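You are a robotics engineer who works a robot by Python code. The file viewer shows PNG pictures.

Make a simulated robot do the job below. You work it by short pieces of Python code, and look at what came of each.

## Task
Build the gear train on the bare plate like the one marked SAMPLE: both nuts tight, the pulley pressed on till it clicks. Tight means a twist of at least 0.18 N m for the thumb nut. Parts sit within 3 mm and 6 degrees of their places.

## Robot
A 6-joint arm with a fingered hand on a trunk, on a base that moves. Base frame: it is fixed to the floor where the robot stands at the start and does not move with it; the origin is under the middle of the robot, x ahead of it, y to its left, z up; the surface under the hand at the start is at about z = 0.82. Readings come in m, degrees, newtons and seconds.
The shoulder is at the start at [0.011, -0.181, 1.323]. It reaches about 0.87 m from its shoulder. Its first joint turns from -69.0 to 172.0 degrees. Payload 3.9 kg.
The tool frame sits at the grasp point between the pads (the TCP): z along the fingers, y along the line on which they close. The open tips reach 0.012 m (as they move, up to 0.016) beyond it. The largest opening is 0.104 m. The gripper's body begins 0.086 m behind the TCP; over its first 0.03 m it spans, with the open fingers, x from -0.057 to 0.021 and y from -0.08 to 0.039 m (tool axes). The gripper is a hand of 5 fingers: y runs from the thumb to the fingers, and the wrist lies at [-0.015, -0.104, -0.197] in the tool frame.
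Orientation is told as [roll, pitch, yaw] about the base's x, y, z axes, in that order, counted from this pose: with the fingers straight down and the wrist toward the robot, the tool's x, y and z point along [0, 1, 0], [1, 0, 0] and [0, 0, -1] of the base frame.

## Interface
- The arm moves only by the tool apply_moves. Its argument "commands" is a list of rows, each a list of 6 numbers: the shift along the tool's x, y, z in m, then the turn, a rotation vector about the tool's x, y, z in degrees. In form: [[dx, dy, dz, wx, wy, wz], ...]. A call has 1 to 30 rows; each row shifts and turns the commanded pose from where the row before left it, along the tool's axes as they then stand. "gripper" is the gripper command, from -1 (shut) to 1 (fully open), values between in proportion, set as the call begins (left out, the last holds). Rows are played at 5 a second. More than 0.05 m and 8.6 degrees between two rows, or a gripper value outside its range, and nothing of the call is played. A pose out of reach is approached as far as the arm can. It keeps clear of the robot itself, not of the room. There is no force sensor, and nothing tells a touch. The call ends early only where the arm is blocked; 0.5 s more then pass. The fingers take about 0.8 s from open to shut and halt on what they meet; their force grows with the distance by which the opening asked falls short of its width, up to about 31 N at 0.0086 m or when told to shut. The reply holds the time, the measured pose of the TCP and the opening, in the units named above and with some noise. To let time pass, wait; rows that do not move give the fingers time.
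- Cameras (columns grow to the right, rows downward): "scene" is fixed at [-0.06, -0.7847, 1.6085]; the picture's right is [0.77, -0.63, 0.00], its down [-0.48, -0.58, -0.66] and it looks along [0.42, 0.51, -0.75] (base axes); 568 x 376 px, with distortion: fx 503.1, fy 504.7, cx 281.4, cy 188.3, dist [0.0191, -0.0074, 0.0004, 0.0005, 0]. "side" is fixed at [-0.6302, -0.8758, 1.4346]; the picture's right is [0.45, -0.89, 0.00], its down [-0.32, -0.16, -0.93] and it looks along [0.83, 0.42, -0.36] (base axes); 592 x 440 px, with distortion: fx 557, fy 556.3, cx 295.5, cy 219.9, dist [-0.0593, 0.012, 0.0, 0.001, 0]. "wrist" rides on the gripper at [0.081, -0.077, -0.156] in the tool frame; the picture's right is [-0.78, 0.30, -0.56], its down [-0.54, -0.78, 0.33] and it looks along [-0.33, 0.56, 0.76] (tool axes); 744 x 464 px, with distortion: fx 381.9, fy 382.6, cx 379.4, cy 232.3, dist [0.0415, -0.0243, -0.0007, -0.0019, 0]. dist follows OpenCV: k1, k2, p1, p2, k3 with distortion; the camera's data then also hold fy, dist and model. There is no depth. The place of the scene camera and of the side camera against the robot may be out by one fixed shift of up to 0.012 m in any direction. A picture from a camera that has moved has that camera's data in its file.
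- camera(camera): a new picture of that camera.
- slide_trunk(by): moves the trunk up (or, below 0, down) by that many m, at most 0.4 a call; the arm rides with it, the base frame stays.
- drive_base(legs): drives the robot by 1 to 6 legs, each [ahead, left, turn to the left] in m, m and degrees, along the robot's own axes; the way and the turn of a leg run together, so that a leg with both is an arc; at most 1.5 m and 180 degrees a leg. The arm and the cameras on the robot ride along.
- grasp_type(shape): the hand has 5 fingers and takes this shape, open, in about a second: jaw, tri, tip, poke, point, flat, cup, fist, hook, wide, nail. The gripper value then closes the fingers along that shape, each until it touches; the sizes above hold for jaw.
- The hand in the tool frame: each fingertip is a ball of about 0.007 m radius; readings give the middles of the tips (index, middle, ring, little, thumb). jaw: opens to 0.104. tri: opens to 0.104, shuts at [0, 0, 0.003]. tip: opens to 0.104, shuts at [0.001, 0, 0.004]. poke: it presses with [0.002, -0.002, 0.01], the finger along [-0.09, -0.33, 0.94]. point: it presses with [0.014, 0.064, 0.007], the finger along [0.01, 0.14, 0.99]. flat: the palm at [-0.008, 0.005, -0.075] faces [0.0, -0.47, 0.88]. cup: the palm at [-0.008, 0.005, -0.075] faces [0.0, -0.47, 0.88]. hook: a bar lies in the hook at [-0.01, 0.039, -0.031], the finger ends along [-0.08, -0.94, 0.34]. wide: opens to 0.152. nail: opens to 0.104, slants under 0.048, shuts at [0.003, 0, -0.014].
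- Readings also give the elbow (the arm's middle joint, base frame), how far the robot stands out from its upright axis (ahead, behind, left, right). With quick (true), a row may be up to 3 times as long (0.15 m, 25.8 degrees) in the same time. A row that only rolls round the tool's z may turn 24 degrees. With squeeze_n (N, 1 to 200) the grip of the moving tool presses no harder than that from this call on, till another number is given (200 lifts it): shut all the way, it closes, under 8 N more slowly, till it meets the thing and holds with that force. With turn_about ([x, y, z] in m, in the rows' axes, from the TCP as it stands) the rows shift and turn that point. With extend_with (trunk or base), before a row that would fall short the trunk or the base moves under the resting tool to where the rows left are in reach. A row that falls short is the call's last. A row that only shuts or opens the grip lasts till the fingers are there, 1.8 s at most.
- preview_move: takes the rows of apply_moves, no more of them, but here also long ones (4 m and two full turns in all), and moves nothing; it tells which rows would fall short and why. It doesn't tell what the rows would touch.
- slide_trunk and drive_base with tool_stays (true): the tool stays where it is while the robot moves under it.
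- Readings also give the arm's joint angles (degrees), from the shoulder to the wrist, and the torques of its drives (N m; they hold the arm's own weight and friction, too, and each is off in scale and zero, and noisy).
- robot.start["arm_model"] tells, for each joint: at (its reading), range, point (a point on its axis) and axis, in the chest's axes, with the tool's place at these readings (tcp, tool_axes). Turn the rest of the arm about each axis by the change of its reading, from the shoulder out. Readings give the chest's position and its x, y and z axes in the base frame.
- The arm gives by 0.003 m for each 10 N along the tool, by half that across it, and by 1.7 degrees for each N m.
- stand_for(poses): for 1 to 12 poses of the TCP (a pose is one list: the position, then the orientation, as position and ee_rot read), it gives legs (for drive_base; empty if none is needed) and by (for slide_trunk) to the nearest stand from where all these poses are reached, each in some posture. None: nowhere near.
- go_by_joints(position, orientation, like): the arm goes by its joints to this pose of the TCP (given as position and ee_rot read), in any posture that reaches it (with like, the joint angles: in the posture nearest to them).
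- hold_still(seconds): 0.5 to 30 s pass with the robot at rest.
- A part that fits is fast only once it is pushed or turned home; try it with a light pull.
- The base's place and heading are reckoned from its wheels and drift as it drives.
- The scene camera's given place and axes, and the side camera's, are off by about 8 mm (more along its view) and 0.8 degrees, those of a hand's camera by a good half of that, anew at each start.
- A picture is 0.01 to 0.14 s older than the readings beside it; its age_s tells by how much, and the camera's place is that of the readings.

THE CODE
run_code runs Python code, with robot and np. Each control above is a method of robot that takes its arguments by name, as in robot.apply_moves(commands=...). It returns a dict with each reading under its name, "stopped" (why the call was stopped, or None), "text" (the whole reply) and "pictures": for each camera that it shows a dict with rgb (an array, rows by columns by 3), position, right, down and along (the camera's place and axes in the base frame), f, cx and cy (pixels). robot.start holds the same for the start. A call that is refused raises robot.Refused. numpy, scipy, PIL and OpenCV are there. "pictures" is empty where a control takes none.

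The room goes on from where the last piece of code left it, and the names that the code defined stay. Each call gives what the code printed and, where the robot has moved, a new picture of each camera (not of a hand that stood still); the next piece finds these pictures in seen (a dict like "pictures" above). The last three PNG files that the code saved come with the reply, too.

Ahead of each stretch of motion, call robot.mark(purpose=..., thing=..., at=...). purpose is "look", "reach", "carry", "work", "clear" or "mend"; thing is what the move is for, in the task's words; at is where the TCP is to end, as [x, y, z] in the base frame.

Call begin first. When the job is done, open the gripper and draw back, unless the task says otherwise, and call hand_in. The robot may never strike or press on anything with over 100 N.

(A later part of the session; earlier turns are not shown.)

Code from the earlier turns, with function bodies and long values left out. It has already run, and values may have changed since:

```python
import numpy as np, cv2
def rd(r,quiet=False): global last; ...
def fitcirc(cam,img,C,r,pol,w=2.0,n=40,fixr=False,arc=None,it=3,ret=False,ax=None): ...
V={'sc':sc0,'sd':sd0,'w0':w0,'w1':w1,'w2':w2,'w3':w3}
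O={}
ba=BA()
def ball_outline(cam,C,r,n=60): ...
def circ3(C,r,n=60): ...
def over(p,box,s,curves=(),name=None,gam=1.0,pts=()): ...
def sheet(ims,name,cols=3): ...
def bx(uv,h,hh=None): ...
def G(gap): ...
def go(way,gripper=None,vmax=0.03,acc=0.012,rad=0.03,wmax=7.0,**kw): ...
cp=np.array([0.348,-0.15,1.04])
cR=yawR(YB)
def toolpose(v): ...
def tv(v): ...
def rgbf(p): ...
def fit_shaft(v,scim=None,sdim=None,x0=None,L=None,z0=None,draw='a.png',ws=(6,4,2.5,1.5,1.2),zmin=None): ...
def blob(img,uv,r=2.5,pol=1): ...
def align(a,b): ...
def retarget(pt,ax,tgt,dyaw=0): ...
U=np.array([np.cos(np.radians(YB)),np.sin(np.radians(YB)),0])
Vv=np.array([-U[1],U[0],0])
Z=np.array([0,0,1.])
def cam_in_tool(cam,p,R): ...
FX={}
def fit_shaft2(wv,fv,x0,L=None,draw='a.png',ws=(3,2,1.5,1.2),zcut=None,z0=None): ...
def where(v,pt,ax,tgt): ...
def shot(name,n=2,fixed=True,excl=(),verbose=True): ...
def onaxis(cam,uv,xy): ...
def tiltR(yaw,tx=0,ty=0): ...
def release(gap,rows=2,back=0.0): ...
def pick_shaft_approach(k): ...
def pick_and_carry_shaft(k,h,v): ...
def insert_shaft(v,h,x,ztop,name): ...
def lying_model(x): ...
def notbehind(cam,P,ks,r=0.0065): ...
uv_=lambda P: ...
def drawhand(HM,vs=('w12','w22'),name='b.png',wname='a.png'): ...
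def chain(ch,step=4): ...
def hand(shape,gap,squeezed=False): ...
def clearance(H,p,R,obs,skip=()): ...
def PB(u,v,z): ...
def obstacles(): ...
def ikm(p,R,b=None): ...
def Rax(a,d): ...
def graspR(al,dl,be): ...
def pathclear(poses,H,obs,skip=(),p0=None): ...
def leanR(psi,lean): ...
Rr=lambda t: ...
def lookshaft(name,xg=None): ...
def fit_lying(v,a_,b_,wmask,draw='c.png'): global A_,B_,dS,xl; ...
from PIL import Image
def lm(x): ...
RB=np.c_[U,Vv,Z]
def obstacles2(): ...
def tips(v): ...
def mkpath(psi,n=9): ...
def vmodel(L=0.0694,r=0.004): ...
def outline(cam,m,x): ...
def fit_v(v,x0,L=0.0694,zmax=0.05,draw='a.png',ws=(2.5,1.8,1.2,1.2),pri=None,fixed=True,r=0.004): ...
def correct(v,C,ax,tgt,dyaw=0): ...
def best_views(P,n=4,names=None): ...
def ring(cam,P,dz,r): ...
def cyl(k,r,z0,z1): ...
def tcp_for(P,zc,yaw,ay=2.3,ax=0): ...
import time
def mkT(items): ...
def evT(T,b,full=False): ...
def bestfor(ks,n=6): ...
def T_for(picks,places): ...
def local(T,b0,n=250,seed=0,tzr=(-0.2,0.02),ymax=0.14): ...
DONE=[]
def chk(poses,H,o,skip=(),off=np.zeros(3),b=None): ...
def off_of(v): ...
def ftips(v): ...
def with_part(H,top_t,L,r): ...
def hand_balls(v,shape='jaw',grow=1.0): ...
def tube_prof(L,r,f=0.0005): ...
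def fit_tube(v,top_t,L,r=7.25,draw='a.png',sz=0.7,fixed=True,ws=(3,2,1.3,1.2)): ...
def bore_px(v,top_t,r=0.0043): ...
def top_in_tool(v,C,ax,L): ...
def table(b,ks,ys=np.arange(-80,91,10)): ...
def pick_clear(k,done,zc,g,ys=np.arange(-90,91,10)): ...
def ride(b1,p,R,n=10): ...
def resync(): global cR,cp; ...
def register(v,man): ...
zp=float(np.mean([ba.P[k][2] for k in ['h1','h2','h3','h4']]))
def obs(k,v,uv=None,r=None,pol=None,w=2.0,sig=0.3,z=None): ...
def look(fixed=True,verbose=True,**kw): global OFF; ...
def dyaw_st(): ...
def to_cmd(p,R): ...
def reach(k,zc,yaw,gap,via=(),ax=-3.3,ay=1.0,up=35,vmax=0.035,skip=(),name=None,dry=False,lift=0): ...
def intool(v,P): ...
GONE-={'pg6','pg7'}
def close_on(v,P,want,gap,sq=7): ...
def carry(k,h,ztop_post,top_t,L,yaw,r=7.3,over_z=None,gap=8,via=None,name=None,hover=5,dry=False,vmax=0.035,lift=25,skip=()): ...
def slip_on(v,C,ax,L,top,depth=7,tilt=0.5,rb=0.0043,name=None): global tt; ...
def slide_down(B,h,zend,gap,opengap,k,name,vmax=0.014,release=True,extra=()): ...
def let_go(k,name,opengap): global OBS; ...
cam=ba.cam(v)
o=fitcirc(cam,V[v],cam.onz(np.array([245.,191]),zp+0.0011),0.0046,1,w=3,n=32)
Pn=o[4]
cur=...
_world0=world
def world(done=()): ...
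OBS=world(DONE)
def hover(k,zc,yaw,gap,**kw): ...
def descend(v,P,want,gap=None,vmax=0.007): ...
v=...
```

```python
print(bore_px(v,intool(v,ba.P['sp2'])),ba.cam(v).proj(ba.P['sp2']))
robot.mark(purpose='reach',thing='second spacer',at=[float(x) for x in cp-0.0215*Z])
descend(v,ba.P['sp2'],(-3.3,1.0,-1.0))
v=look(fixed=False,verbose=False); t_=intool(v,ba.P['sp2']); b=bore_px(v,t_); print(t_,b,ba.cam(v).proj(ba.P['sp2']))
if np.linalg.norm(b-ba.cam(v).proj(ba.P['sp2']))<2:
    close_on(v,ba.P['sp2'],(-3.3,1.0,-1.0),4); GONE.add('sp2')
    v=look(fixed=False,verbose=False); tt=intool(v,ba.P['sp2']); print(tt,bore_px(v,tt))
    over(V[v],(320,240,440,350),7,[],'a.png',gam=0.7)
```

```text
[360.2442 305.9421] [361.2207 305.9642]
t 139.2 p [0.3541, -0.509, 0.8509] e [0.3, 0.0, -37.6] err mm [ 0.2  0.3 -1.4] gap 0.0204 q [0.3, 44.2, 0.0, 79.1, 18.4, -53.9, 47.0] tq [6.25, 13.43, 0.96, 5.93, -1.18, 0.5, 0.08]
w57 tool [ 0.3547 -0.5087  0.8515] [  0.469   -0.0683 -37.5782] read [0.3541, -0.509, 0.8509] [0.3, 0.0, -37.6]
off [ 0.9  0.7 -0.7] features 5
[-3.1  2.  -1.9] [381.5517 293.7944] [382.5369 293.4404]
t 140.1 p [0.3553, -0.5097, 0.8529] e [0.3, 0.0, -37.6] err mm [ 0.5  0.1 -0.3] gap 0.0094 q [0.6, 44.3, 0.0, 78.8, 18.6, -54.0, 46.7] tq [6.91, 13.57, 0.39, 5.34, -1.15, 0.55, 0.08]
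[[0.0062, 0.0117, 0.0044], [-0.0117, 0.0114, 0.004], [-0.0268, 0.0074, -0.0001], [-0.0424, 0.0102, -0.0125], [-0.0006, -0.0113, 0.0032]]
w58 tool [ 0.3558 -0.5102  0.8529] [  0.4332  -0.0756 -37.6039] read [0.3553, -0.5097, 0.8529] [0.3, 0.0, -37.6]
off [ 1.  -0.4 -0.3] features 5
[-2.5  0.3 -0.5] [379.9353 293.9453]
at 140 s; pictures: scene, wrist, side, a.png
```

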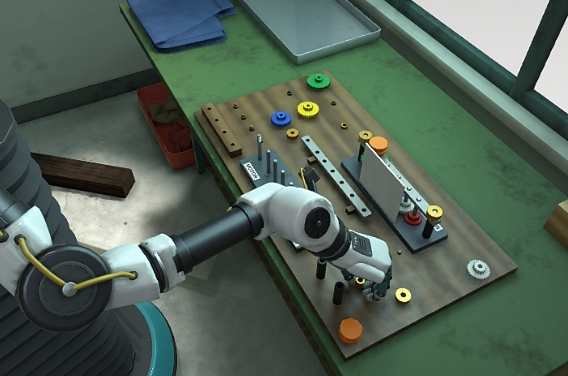

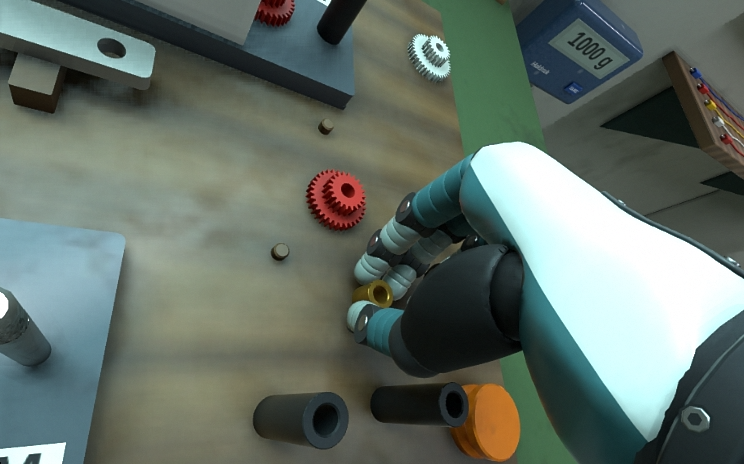

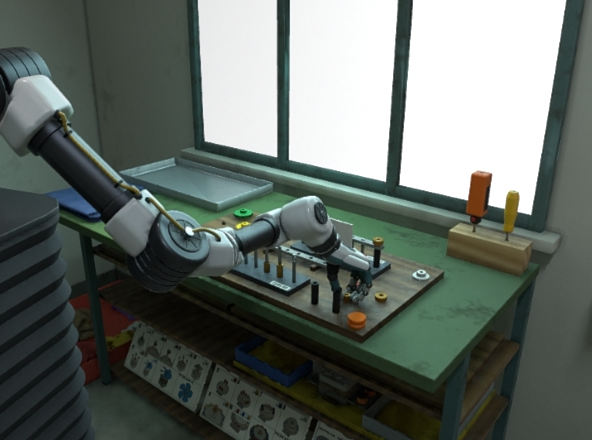

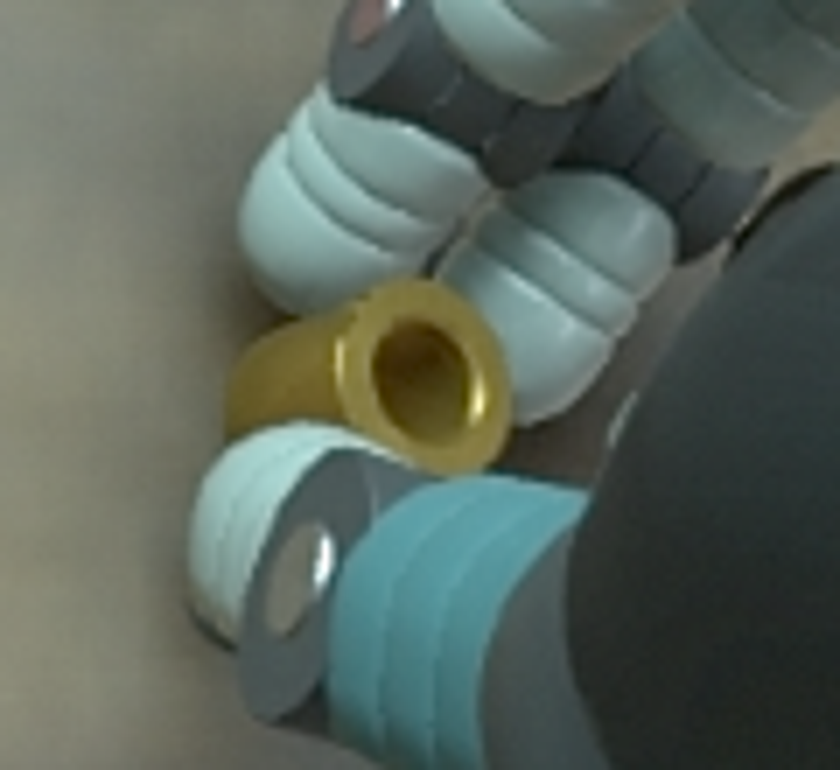

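```python
top_t=[-3.2,1.0,-0.7]
if carry('sp2','h3',60,top_t,16.4,20,over_z=88,name='second spacer'):
    v=look(); print(last['fingertips']); C,ax=fit_tube(v,top_t,16.4)
```

```text
rows 15 clear (10.5, 'part', 'drum') at 9 ik min 31 at 4
t 143.7 p [0.38, -0.2713, 0.9336] e [0.3, 0.0, 7.0] err mm [0.4 1.  0.3] gap 0.0076 q [5.2, 30.3, 0.0, 108.7, 26.6, -74.5, 9.3] tq [8.33, 8.08, -0.05, 7.08, -0.9, 0.75, 0.06]
w59 dpose [-0.06 -0.19  0.54] [-0.119  0.021 -0.023] b1:0.03 b2:0.07 studM:0.02 drum:0.03 sp1:0.07 blue:0.10 red:0.04 nutA:0.04 t1:0.04 t2:0.04
w59 tool [ 0.3808 -0.2715  0.9336] [0.2728 0.0728 7.1073] read [0.38, -0.2713, 0.9336] [0.3, 0.0, 7.0]
off [1.2 0.8 0.3] features 10
[[0.0053, 0.0102, 0.0042], [-0.0113, 0.0111, 0.0037], [-0.0271, 0.0065, -0.0006], [-0.0438, 0.0084, -0.0132], [-0.0006, -0.0113, 0.0032]]
bore [380.89 294.27] 4.75 0.24 on z [ 0.5 36.7 82. ]
bottom [-0.21 37.16 66.5   0.55 -0.74] +- [0.19 0.07 0.22 0.8  0.42] res 0.34 top in tool [-2.6  1.4 -1.7]
at 144 s; pictures: scene, wrist, side, a.png
```

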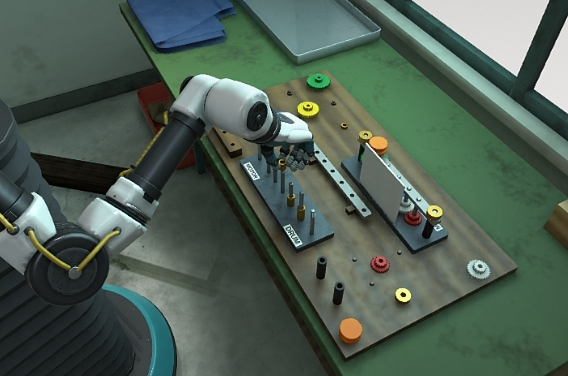

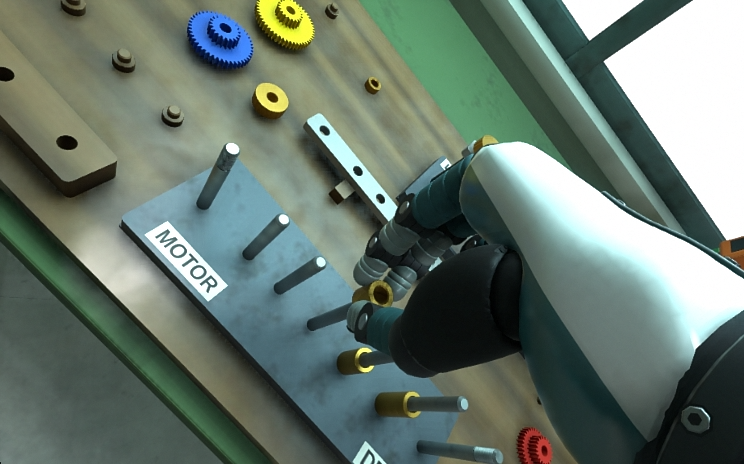

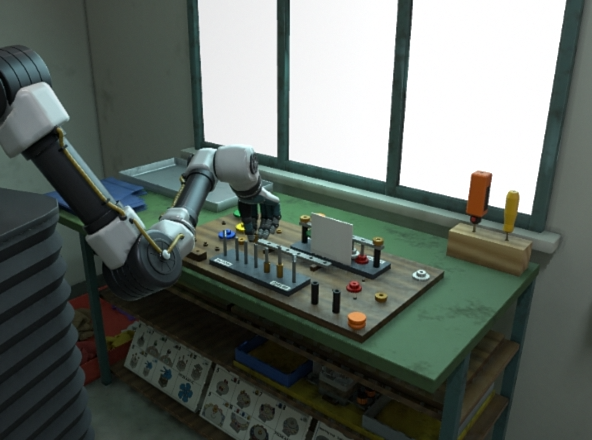

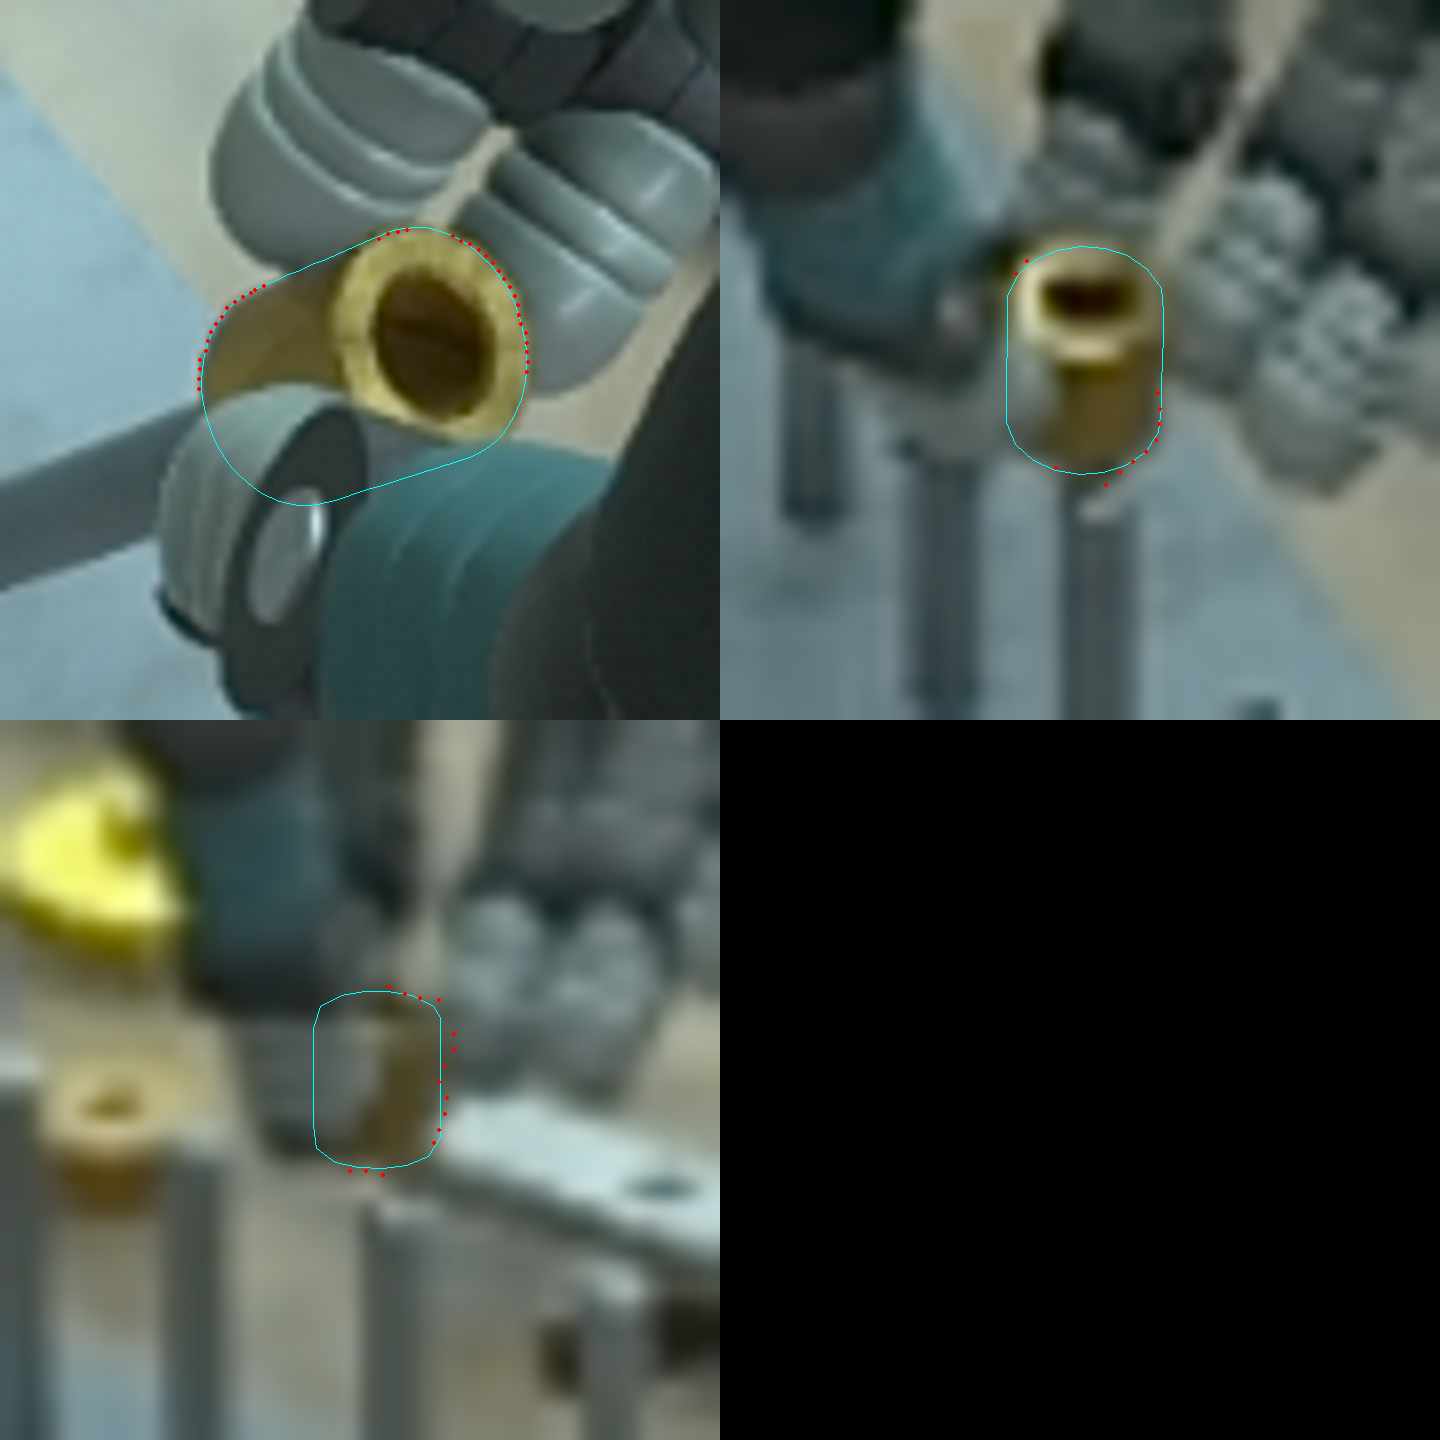

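```python
v,ok,B=slip_on(v,C,ax,16.4,ba.P['t3'],name='second spacer',tilt=0); print(ok)
if ok: slide_down(B,'h3',0.5,8,20,'sp2','second spacer')
```

```text
w60 tool [ 0.3799 -0.2742  0.9203] [0.3032 0.0496 7.1281] read [0.379, -0.2737, 0.9207] [0.3, 0.0, 7.0]
off [0.6 0.2 0.9] features 11
bore px [380.882 294.254] [380.9303 294.2819] bottom now [-0.3 34.1 53.3] [[0.0053, 0.0102, 0.0042], [-0.0113, 0.0111, 0.0037], [-0.0271, 0.0065, -0.0006], [-0.0438, 0.0084, -0.0132], [-0.0006, -0.0113, 0.0032]]
True
rows 6 clear (8.3, 'ring', 'sp3') at 4 ik min 37 at 0
rows 6 clear (12.1, 'index', 'h2') at 5 ik min 37 at 0
t 146.4 p [0.3786, -0.2743, 0.8666] e [0.4, 0.0, 7.0] err mm [-0.8 -0.3 -0.1] gap 0.0076 q [3.2, 25.8, 0.0, 99.8, 23.8, -64.9, 4.3] tq [7.84, 7.41, 0.12, 7.27, -0.94, 0.65, -0.01]
w61 tool [ 0.3795 -0.2744  0.8669] [0.3427 0.0546 7.097 ] read [0.3786, -0.2743, 0.8666] [0.4, 0.0, 7.0]
off [ 0.1 -0.4  0.2] features 6
top now [-0.7 33.8 16.3] [381.0578 294.0173] [[0.0053, 0.0102, 0.0042], [-0.0113, 0.0111, 0.0037], [-0.0271, 0.0065, -0.0006], [-0.0438, 0.0084, -0.0132], [-0.0006, -0.0113, 0.0032]]
at 148 s; pictures: scene, wrist, side
```

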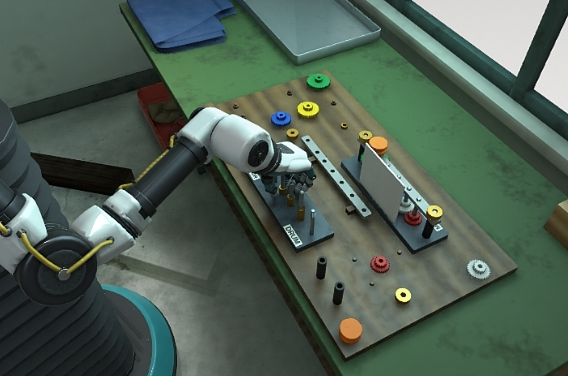

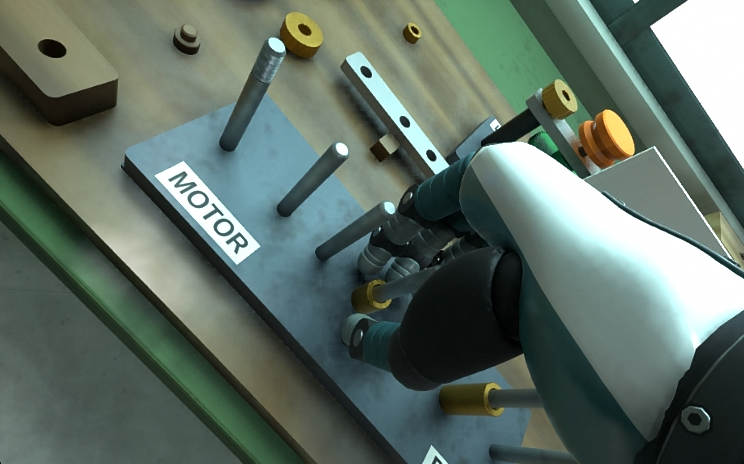

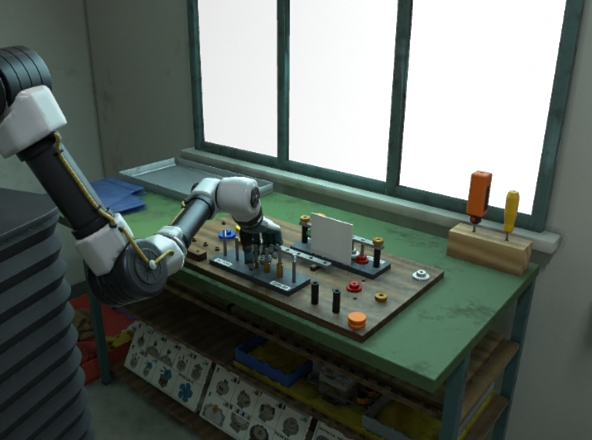

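```python
cam=ba.cam('w57'); P=ba.P['red']
over(V['w57'],bx(cam.proj(P-0.008*Z),40),10,[(ring(cam,P,0,10.7),'cyan'),(ring(cam,P,0,4.2),'cyan'),(ring(cam,P,-10,10.7),'yellow'),(ring(cam,P,-10,16),'magenta'),(ring(cam,P,-16.2,16),'lime')],'a.png',gam=0.6)
OFF=np.array([0.0010,-0.0008,0.0])
if reach('red',1.4+16,20,29,via=[PB(15,-5,92),PB(70,-150,70)],lift=62,up=20,name='red gear',ay=1.5,ax=-2.7,skip=('sp2',)):
    v=look(); print(intool(v,ba.P['red']),last['fingertips'])
```

```text
rows 14 clear (2.3, 'thumb', 'drum') at 5 ik min 35 at 13
t 151.5 p [0.4094, -0.5043, 0.8721] e [0.3, 0.0, 7.0] err mm [ 0.8  1.5 -1.1] gap 0.0283 q [19.5, 47.2, 0.0, 60.3, 59.8, -54.3, -27.2] tq [9.29, 14.17, 0.78, 5.77, -0.4, 0.75, 0.01]
w62 dpose [-0.58  0.62  0.68] [ 0.001 -0.122  0.044] b5:0.11 b6:0.03 studD:0.03 red:0.24 slA:0.10 pg7:0.12
w62 tool [ 0.4094 -0.5054  0.8728] [0.227  0.0488 7.088 ] read [0.4094, -0.5043, 0.8721] [0.3, 0.0, 7.0]
off [ 0.8  0.4 -0.3] features 6
[-4.   1.7 19.1] [[0.0059, 0.0218, 0.0033], [-0.0109, 0.0213, 0.0039], [-0.0271, 0.022, 0.0], [-0.0433, 0.0242, -0.0131], [0.0, -0.0221, 0.0027]]
at 152 s; pictures: scene, wrist, side, a.png
```

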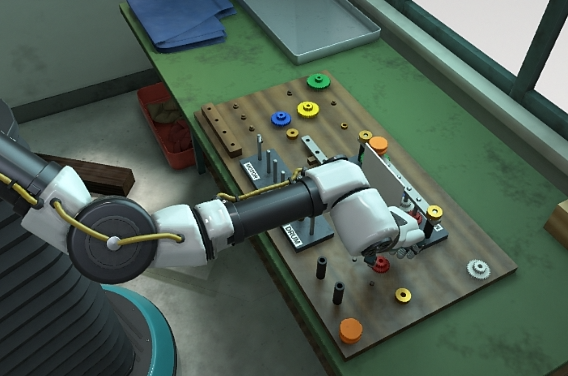

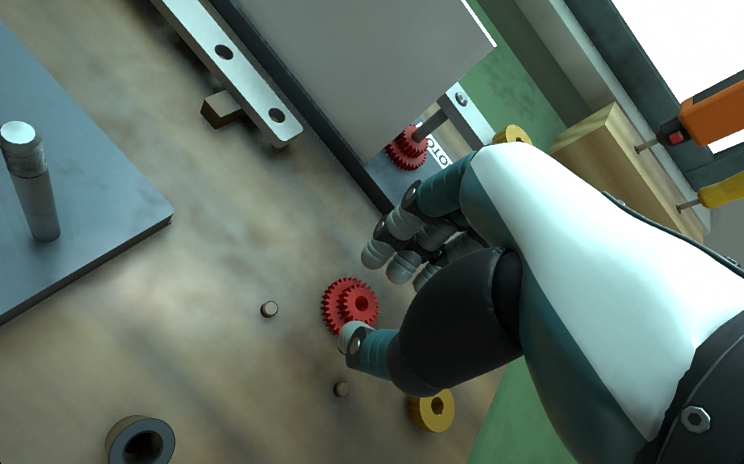

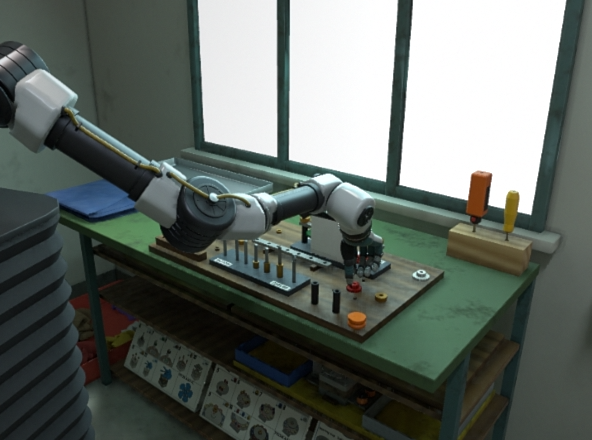

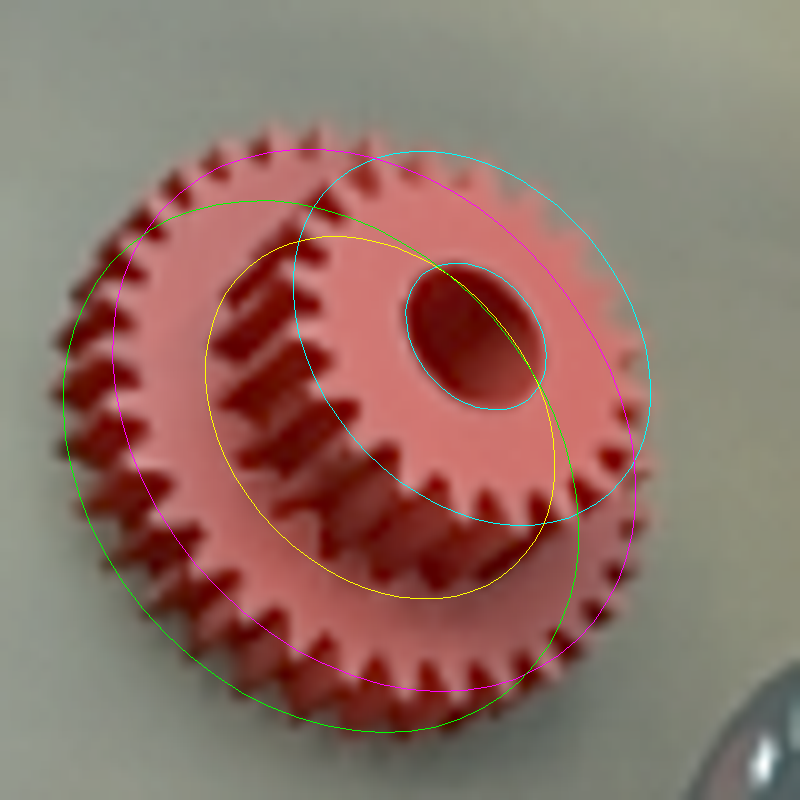

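```python
WG=(-2.7,1.5,1.4)
robot.mark(purpose='reach',thing='red gear',at=[float(x) for x in cp-0.018*Z])
descend(v,ba.P['red'],WG)
v=look(fixed=False,verbose=False); t_=intool(v,ba.P['red']); b=bore_px(v,t_); print(t_,b,ba.cam(v).proj(ba.P['red']))
if np.linalg.norm(b-ba.cam(v).proj(ba.P['red']))<2:
    close_on(v,ba.P['red'],WG,10,sq=8); GONE.add('red')
    v=look(fixed=False,verbose=False); tt=intool(v,ba.P['red']); print(tt,bore_px(v,tt),ba.cam(v).proj(ba.P['red']))
    over(V[v],(320,240,440,350),7,[],'a.png',gam=0.7)
```

```text
t 152.6 p [0.4101, -0.506, 0.8551] e [0.4, 0.0, 7.0] err mm [ 1.1  1.1 -0.4] gap 0.0283 q [21.4, 45.6, 0.0, 55.8, 59.8, -53.0, -30.7] tq [10.03, 13.48, 0.84, 5.77, -0.55, 0.71, -0.07]
w63 tool [ 0.4094 -0.5065  0.8557] [ 0.3615 -0.0137  7.1428] read [0.4101, -0.506, 0.8551] [0.4, 0.0, 7.0]
off [0.5 0.5 0.3] features 5
[-2.8  1.8  2. ] [377.5707 295.1966] [377.6668 295.2513]
t 154.0 p [0.409, -0.5076, 0.8544] e [0.3, 0.0, 7.0] err mm [-0.3 -0.5 -0.5] gap 0.0173 q [21.8, 45.4, 0.0, 55.1, 59.9, -52.9, -31.3] tq [9.47, 13.19, 0.41, 5.32, -0.49, 0.4, 0.01]
[[0.0061, 0.0139, 0.0018], [-0.0127, 0.0158, 0.0039], [-0.0273, 0.0112, 0.0001], [-0.0418, 0.0116, -0.0125], [0.0014, -0.0149, 0.0015]]
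w64 tool [ 0.4098 -0.5073  0.8548] [ 0.3152 -0.1143  7.1163] read [0.409, -0.5076, 0.8544] [0.3, 0.0, 7.0]
off [ 0.5 -0.2 -0.1] features 3
[-2.   1.5  1. ] [375.7432 297.5211] [377.2378 294.5032]
at 154 s; pictures: scene, wrist, side, a.png
```

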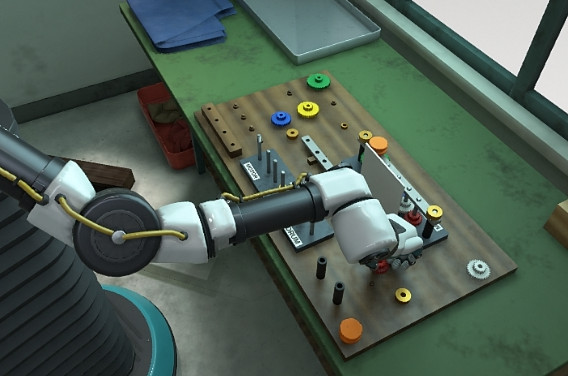

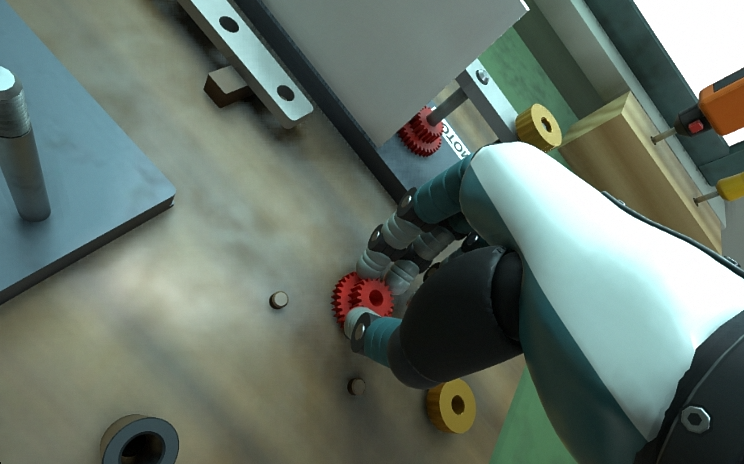

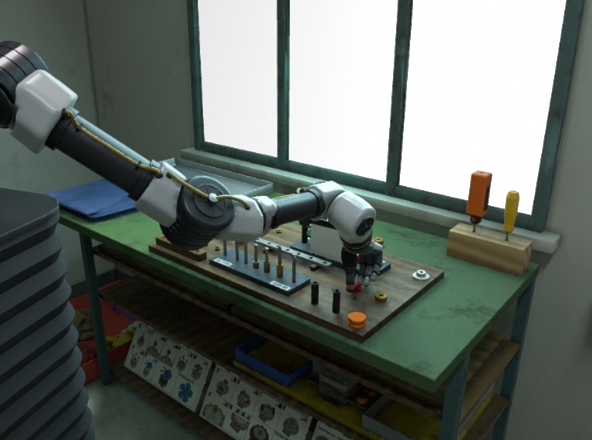

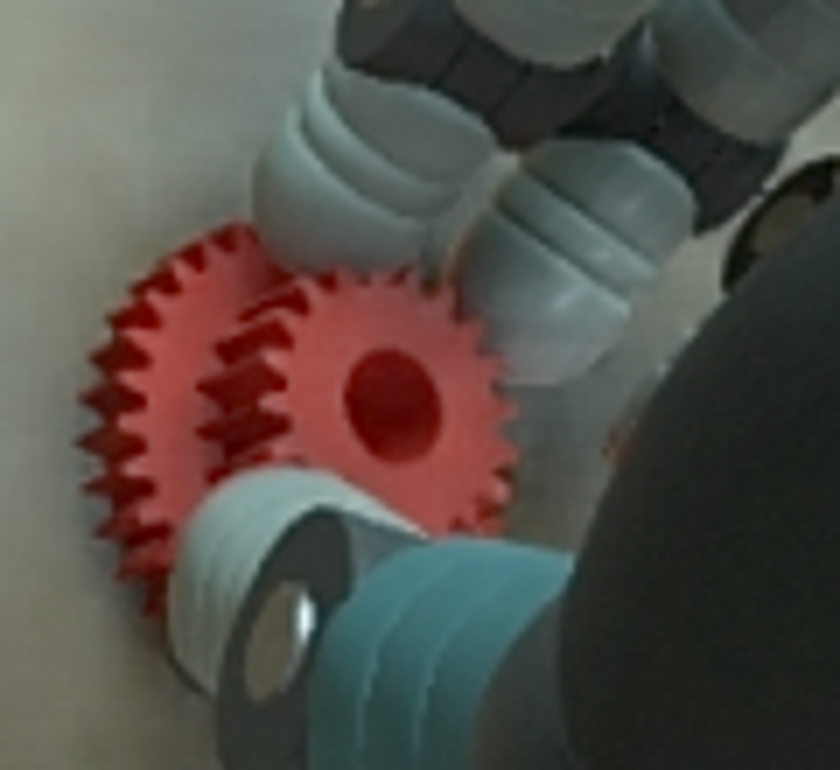

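```python
robot.mark(purpose='carry',thing='red gear',at=[float(x) for x in ba.P['t1']+0.02*Z])
go([(cp+0.010*Z,cR)],vmax=0.005,acc=0.004); print(last['fingertips'])
v=look(fixed=True,verbose=False); print(bore_px(v,tt))
tp,tR=toolpose(v); cam=ba.cam(v); o=fitcirc(cam,V[v],tp+tR@(tt*1e-3),0.0042,1,w=3,n=32); P=o[4]; print(intool(v,P),o[1])
over(V[v],(320,240,440,350),7,[(ring(cam,P,0,11),'cyan'),(ring(cam,P,-9,17),'magenta'),(ring(cam,P,-16.2,17),'lime')],'a.png',gam=0.7)
```

```text
t 155.2 p [0.409, -0.5072, 0.8643] e [0.3, 0.0, 6.9] err mm [-0.3 -0.1 -0.6] gap 0.0149 q [20.7, 46.4, 0.0, 57.7, 59.8, -53.7, -29.2] tq [9.95, 13.36, 0.35, 5.49, -0.54, 0.67, 0.03]
[[0.0059, 0.0117, 0.0042], [-0.0127, 0.0158, 0.0039], [-0.0273, 0.0112, 0.0001], [-0.0418, 0.0116, -0.0125], [0.0008, -0.0157, 0.0027]]
w65 tool [ 0.4098 -0.5071  0.8646] [0.2576 0.0714 7.0567] read [0.409, -0.5072, 0.8643] [0.3, 0.0, 6.9]
off [ 0.5 -0.  -0.3] features 4
[374.8937 297.6729]
[-1.3 -0.6  1. ] 0.004050412862629984
at 155 s; pictures: scene, wrist, side, a.png
```

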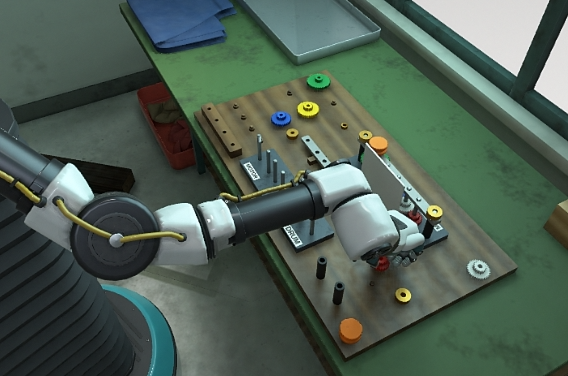

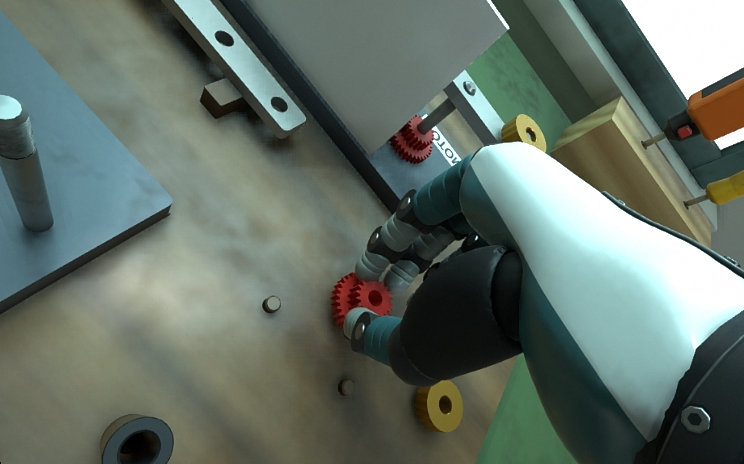

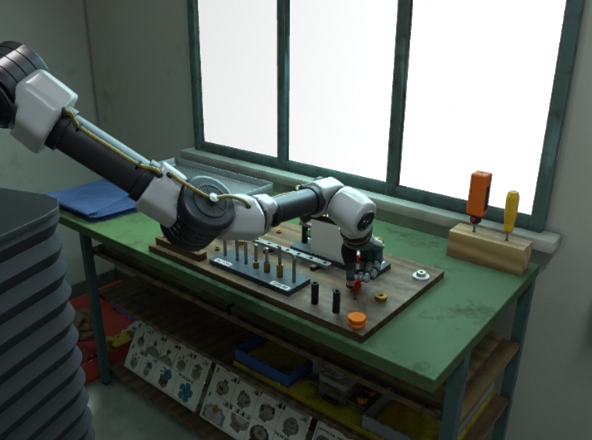

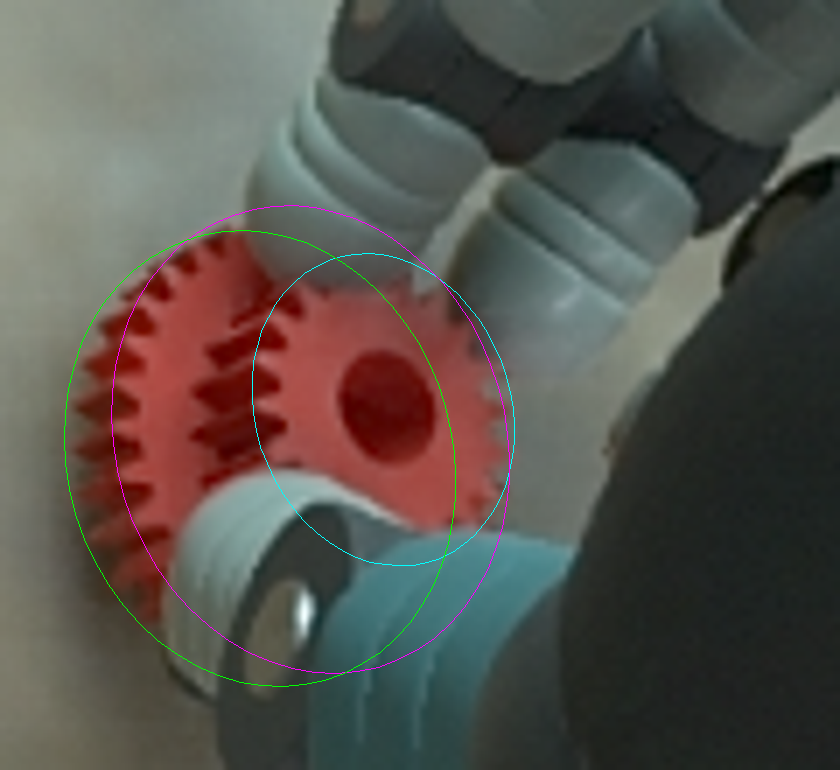

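```python
from scipy.ndimage import gaussian_filter
def teeth(N,ph,m=1.0):
    if N<0: a=np.linspace(0,2*np.pi,48,endpoint=False); return np.c_[np.cos(a),np.sin(a)]*(-N)
    rp=N*m/2; pr=[(rp-1.25*m,-0.98),(rp,-0.72),(rp+m,-0.3),(rp+m,0.3),(rp,0.72),(rp-1.25*m,0.98)]
    out=[(r*np.cos(ph+2*np.pi*i/N+w*m/r),r*np.sin(ph+2*np.pi*i/N+w*m/r)) for i in range(N) for r,w in pr]; return np.array(out)
def gear_masks(cam,box,T,F,g,phw,php,S=4,blur=0.6):
    """T: top centre; F: frame; g: dict Nw,Np,hp,H,rb. Returns class shares (flank, wheel top, pinion top, bore, pinion flank)"""
    w,h=box[2]-box[0],box[3]-box[1]; im=np.zeros((h*S,w*S),np.uint8)
    def px(xy,z): return np.round(((cam.proj(T+np.c_[xy,np.full(len(xy),z)]*1e-3@F.T)-box[:2]+0.5)*S-0.5)*16).astype(np.int32)
    def prism(xy,z0,z1,cf,ct):
        a,b=px(xy,z0),px(xy,z1); n=len(a); j=np.roll(np.arange(n),-1)
        for q in np.stack([a,a[j],b[j],b],1): cv2.fillConvexPoly(im,q,cf,8,4)
        cv2.fillPoly(im,[b],ct,8,4)
    prism(teeth(g['Nw'],phw),-g['H'],-g['hp'],1,2); prism(teeth(g['Np'],php),-g['hp'],0,5,3); cv2.fillPoly(im,[px(teeth(-g['rb'],0),0)],4,8,4)
    return np.stack([gaussian_filter((im==c).reshape(h,S,w,S).mean((1,3)).astype(np.float32),blur) for c in range(1,6)],-1)
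def hand_mask(cam,box,balls,Pref,slack=0.004):
    w,h=box[2]-box[0],box[3]-box[1]; m=np.zeros((h,w),np.uint8); L=np.linalg.norm(Pref-cam.t)
    for C_,r in balls:
        if np.linalg.norm(C_-cam.t)<L+slack and (C_-cam.t)@cam.R[:,2]>0.03: cv2.fillConvexPoly(m,np.round(ball_outline(cam,C_,r,16)-box[:2]).astype(np.int32),1)
    return m==0
class GView:
    def __init__(s,cam,img,T,g,balls=(),S=4,wt=1.0,extra=None):
        s.cam,s.img,s.S,s.wt=cam,img,S,wt; R_=(g['Nw']/2+4)*1e-3
        uv=np.r_[cam.proj(circ3(T-g['H']*1e-3*Z,R_)),cam.proj(circ3(T-g['hp']*1e-3*Z,R_)),cam.proj(circ3(T+0.002*Z,0.014))]; H_,W_=img['rgb'].shape[:2]
        s.box=np.r_[np.maximum(np.floor(uv.min(0)),0),np.minimum(np.ceil(uv.max(0)),[W_,H_])].astype(int); b=s.box
        s.I=rgbf(img)[b[1]:b[3],b[0]:b[2]].astype(np.float32); m=np.zeros(s.I.shape[:2],np.uint8); cv2.fillConvexPoly(m,cv2.convexHull(np.round(uv-b[:2]).astype(np.int32)),1)
        s.m=(m>0)&hand_mask(cam,b,balls,T-0.009*Z,0.02)
        if extra is not None: s.m&=extra(b)
        yy,xx=np.mgrid[:s.I.shape[0],:s.I.shape[1]]; s.xx=(xx/xx.max()-.5)[...,None]; s.yy=(yy/yy.max()-.5)[...,None]
    def model(s,T,F,g,phw,php,blur=0.6):
        M=gear_masks(s.cam,s.box,T,F,g,phw,php,s.S,blur); bg=1-M.sum(-1,keepdims=True)
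        A=np.concatenate([M,M[...,1:2]*s.xx,M[...,1:2]*s.yy,bg,bg*s.xx,bg*s.yy,bg*s.xx*s.yy,bg*s.xx**2,bg*s.yy**2],-1); Am=A[s.m]
        I=s.I if blur<=0.6 else gaussian_filter(s.I,(np.sqrt(blur**2-.36),)*2+(0,))
        c=np.linalg.solve(Am.T@Am+1e-2*np.eye(A.shape[-1]),Am.T@I[s.m]); return A@c,I
    def res(s,*a,**k):
        Y,I=s.model(*a,**k); return ((Y-I)[s.m]).ravel()/8*s.wt
def gframe(tu,tv_):
    ax=np.tan(np.radians(tu))*U+np.tan(np.radians(tv_))*Vv+Z; ax/=np.linalg.norm(ax); return align(Z,ax)@np.c_[U,Vv,Z]
def gn(f,x,steps,it=6,c=2.0):
    x=np.array(x,float); steps=np.array(steps,float); act=np.nonzero(steps)[0]
    cost=lambda r:np.sum(np.sqrt(1+(r/c)**2)-1); r=f(x)
    for i in range(it):
        J=np.stack([(f(x+np.eye(len(x))[j]*steps[j])-f(x-np.eye(len(x))[j]*steps[j]))/2 for j in act],1); w=(1+(r/c)**2)**-0.5
        Hs=J.T@(J*w[:,None]); d=-np.linalg.solve(Hs+1e-3*np.eye(len(act)),J.T@(r*w)); ok=False
        for a in (1.5,1,0.4):
            xn=x.copy(); xn[act]+=a*np.clip(d,-6,6)*steps[act]; rn=f(xn)
            if cost(rn)<cost(r): x,r,ok=xn,rn,True; break
        if not ok or np.abs(d).max()<0.05: break
    sd=np.zeros(len(x)); sd[act]=np.sqrt(np.diag(np.linalg.pinv(Hs)))*steps[act]*3
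    return x,cost(r)/len(r),sd
def best_phase(gv,T,F,g,phw=0,php=0,n=8):
    cs=lambda a,b:np.sum(np.sqrt(1+(gv.res(T,F,g,a,b)/2)**2))
    A=np.arange(n)*2*np.pi/n; cw=np.array([cs(a/g['Nw'],php) for a in A]); zw=-(cw*np.exp(1j*A)).sum(); phw=np.angle(zw)/g['Nw']; zp_=0
    if g['Np']>0: cq=np.array([cs(phw,a/g['Np']) for a in A]); zp_=-(cq*np.exp(1j*A)).sum(); php=np.angle(zp_)/g['Np']
    return phw,php,abs(zw),abs(zp_)
t=time.time(); cam=ba.cam('w57'); T=ba.P['red']; g=dict(Nw=32,Np=20,hp=9,H=16.2,rb=4.15); gv=GView(cam,V['w57'],T,g); F=gframe(0,0)
for Nw in (30,31,32,33,34): print('Nw',Nw,np.round(best_phase(gv,T,F,dict(g,Nw=Nw)),2))
for Np in (18,19,20,21): print('Np',Np,np.round(best_phase(gv,T,F,dict(g,Np=Np)),2))
print(time.time()-t)
```

```text
Nw 30 [   0.07   -0.1   244.59 3697.22]
Nw 31 [  -0.05   -0.1  1216.79 3734.83]
Nw 32 [   0.02   -0.1  3735.61 3656.68]
Nw 33 [   0.07   -0.1  2512.57 3717.93]
Nw 34 [  -0.06   -0.1   932.21 3678.53]
Np 18 [   0.02    0.11 3469.41  171.58]
Np 19 [   0.02    0.06 3631.47  718.32]
Np 20 [   0.02   -0.1  3735.61 3656.68]
Np 21 [   0.02   -0.   3825.72 2145.61]
2.338682174682617
at 155 s; pictures: none, as the robot has not moved
```

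```python
def show_fit(gvs,T,F,g,phw,php,name='a.png'):
    ims=[]
    for gv in gvs:
        Y,I=gv.model(T,F,g,phw,php); s=max(2,int(480/max(I.shape[:2])))
        for a in (I*(0.45+0.55*gv.m[...,None]),Y*gv.m[...,None],128+2*(I-Y)*gv.m[...,None]):
            ims.append(Image.fromarray((255*(np.clip(a,0,255)/255)**0.75).astype(np.uint8)).resize((a.shape[1]*s,a.shape[0]*s),Image.BICUBIC))
    sheet(ims,name,3)
def calib_gear(k,views,g,free=True):
    T0=ba.P[k]; gvs=[GView(ba.cam(v),V[v],T0,g,hand_balls(v) if V[v]['rd'].get('shape')=='jaw' else ()) for v in views]; F=gframe(0,0)
    phw,php,_,_=best_phase(gvs[0],T0,F,g)
    def f(x):
        gg=dict(g,hp=x[5],H=x[6],rb=x[7]); return np.concatenate([gv.res(T0+RB@x[:3]*1e-3,F,gg,x[3],x[4]) for gv in gvs]+[np.repeat(x[:3]/0.3,20)])
    x,c,sd=gn(f,[0,0,0,phw,php,g['hp'],g['H'],g['rb']],[.15,.15,.15,.01,.015 if g['Np']>0 else 0,.2,.2,.1],it=8); print(k,np.round(x,3),round(c,3),np.round(sd,3),'phase deg',np.degrees(x[3:5]))
    gg=dict(g,hp=x[5],H=x[6],rb=x[7]); show_fit(gvs,T0+RB@x[:3]*1e-3,F,gg,x[3],x[4]); return gg,x
t=time.time(); gR,x=calib_gear('red',['w57','w55','w49'],g); print(time.time()-t)
```

```text
red [ 0.141  0.006 -0.303  0.019 -0.099  9.149 15.775  4.03 ] 0.177 [0.009 0.006 0.012 0.001 0.001 0.017 0.035 0.012] phase deg [ 1.0787 -5.6712]
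3.8729708194732666
at 155 s; pictures: a.png
```

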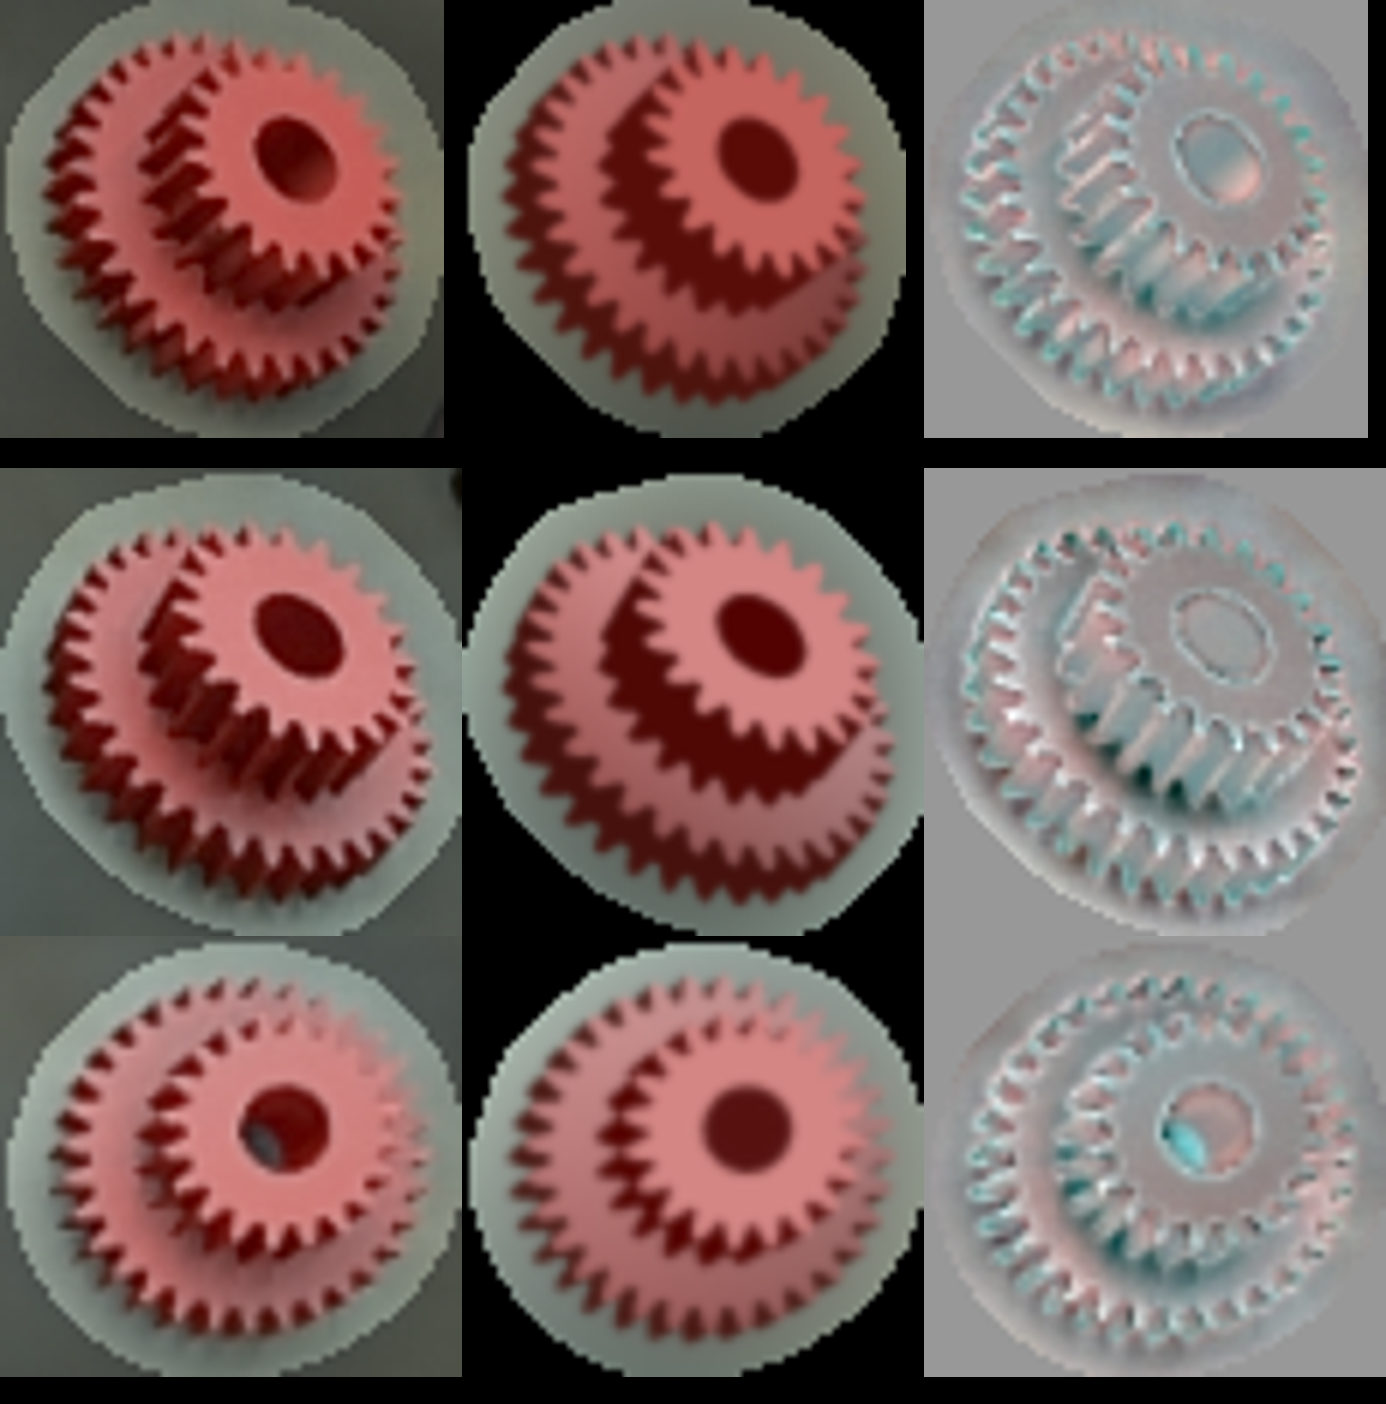

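```python
def fit_gear(v,g,top_t,sz=0.8,fixed=(),tilt0=(0,0),draw='a.png',balls=None,extra=None,rb=None):
    cam=ba.cam(v); tp,tR=toolpose(v); top=tp+tR@np.array(top_t)*1e-3; o=fitcirc(cam,V[v],top,0.0042,1,w=3.5,n=32)
    if o is not None and abs(o[1]-0.0041)<0.0006: top=o[4]
    balls=hand_balls(v,grow=0.5) if balls is None else balls; gvs=[GView(cam,V[v],top,g,balls,extra=extra)]
    for i in fixed: gvs.append(GView(ba.cam(('sc','sd')[i]),FX[v][i],top,g,balls,S=6,wt=1.5))
    t0=uv_(top); TT_=lambda x:PB(x[0],x[1],x[2])
    def mk_(blur):
        def f(x):
            T=TT_(x); F=gframe(x[3],x[4]); return np.concatenate([gv.res(T,F,g,x[5],x[6],blur=blur) for gv in gvs]+[np.repeat(((tR.T@(T-tp))[2]*1e3-top_t[2])/sz,12)])
        return f
    x=np.r_[t0,tilt0,0,0]; x,c,sd=gn(mk_(2.2),x,[.3,.3,.3,1,1,0,0],it=5)
    x[5],x[6],_,_=best_phase(gvs[0],TT_(x),gframe(x[3],x[4]),g)
    x,c,sd=gn(mk_(0.6),x,[.15,.15,.2,.6,.6,.008,.012 if g['Np']>0 else 0],it=10)
    T=TT_(x); F=gframe(x[3],x[4]); C=T-F[:,2]*g['H']*1e-3
    print('top',np.round(x[:3],2),'tilt',np.round(x[3:5],1),'phase',np.round(np.degrees(x[5:]),1),'cost %.3f'%c,'sd',np.round(sd[:5],2),'bottom',uv_(C),'top in tool',np.round(tR.T@(T-tp)*1e3,1))
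    if draw: show_fit(gvs,T,F,g,x[5],x[6],draw)
    return C,F[:,2],x
C,ax,x=fit_gear('w65',gR,[-1.3,-0.6,1.2])
```

```text
top [  78.4  -186.22   10.48] tilt [2.  2.6] phase [-0.  -6.6] cost 0.128 sd [0.07 0.04 0.11 0.26 0.21] bottom [  77.8 -186.9   -5.2] top in tool [-1.7 -0.2  1.8]
at 155 s; pictures: a.png
```

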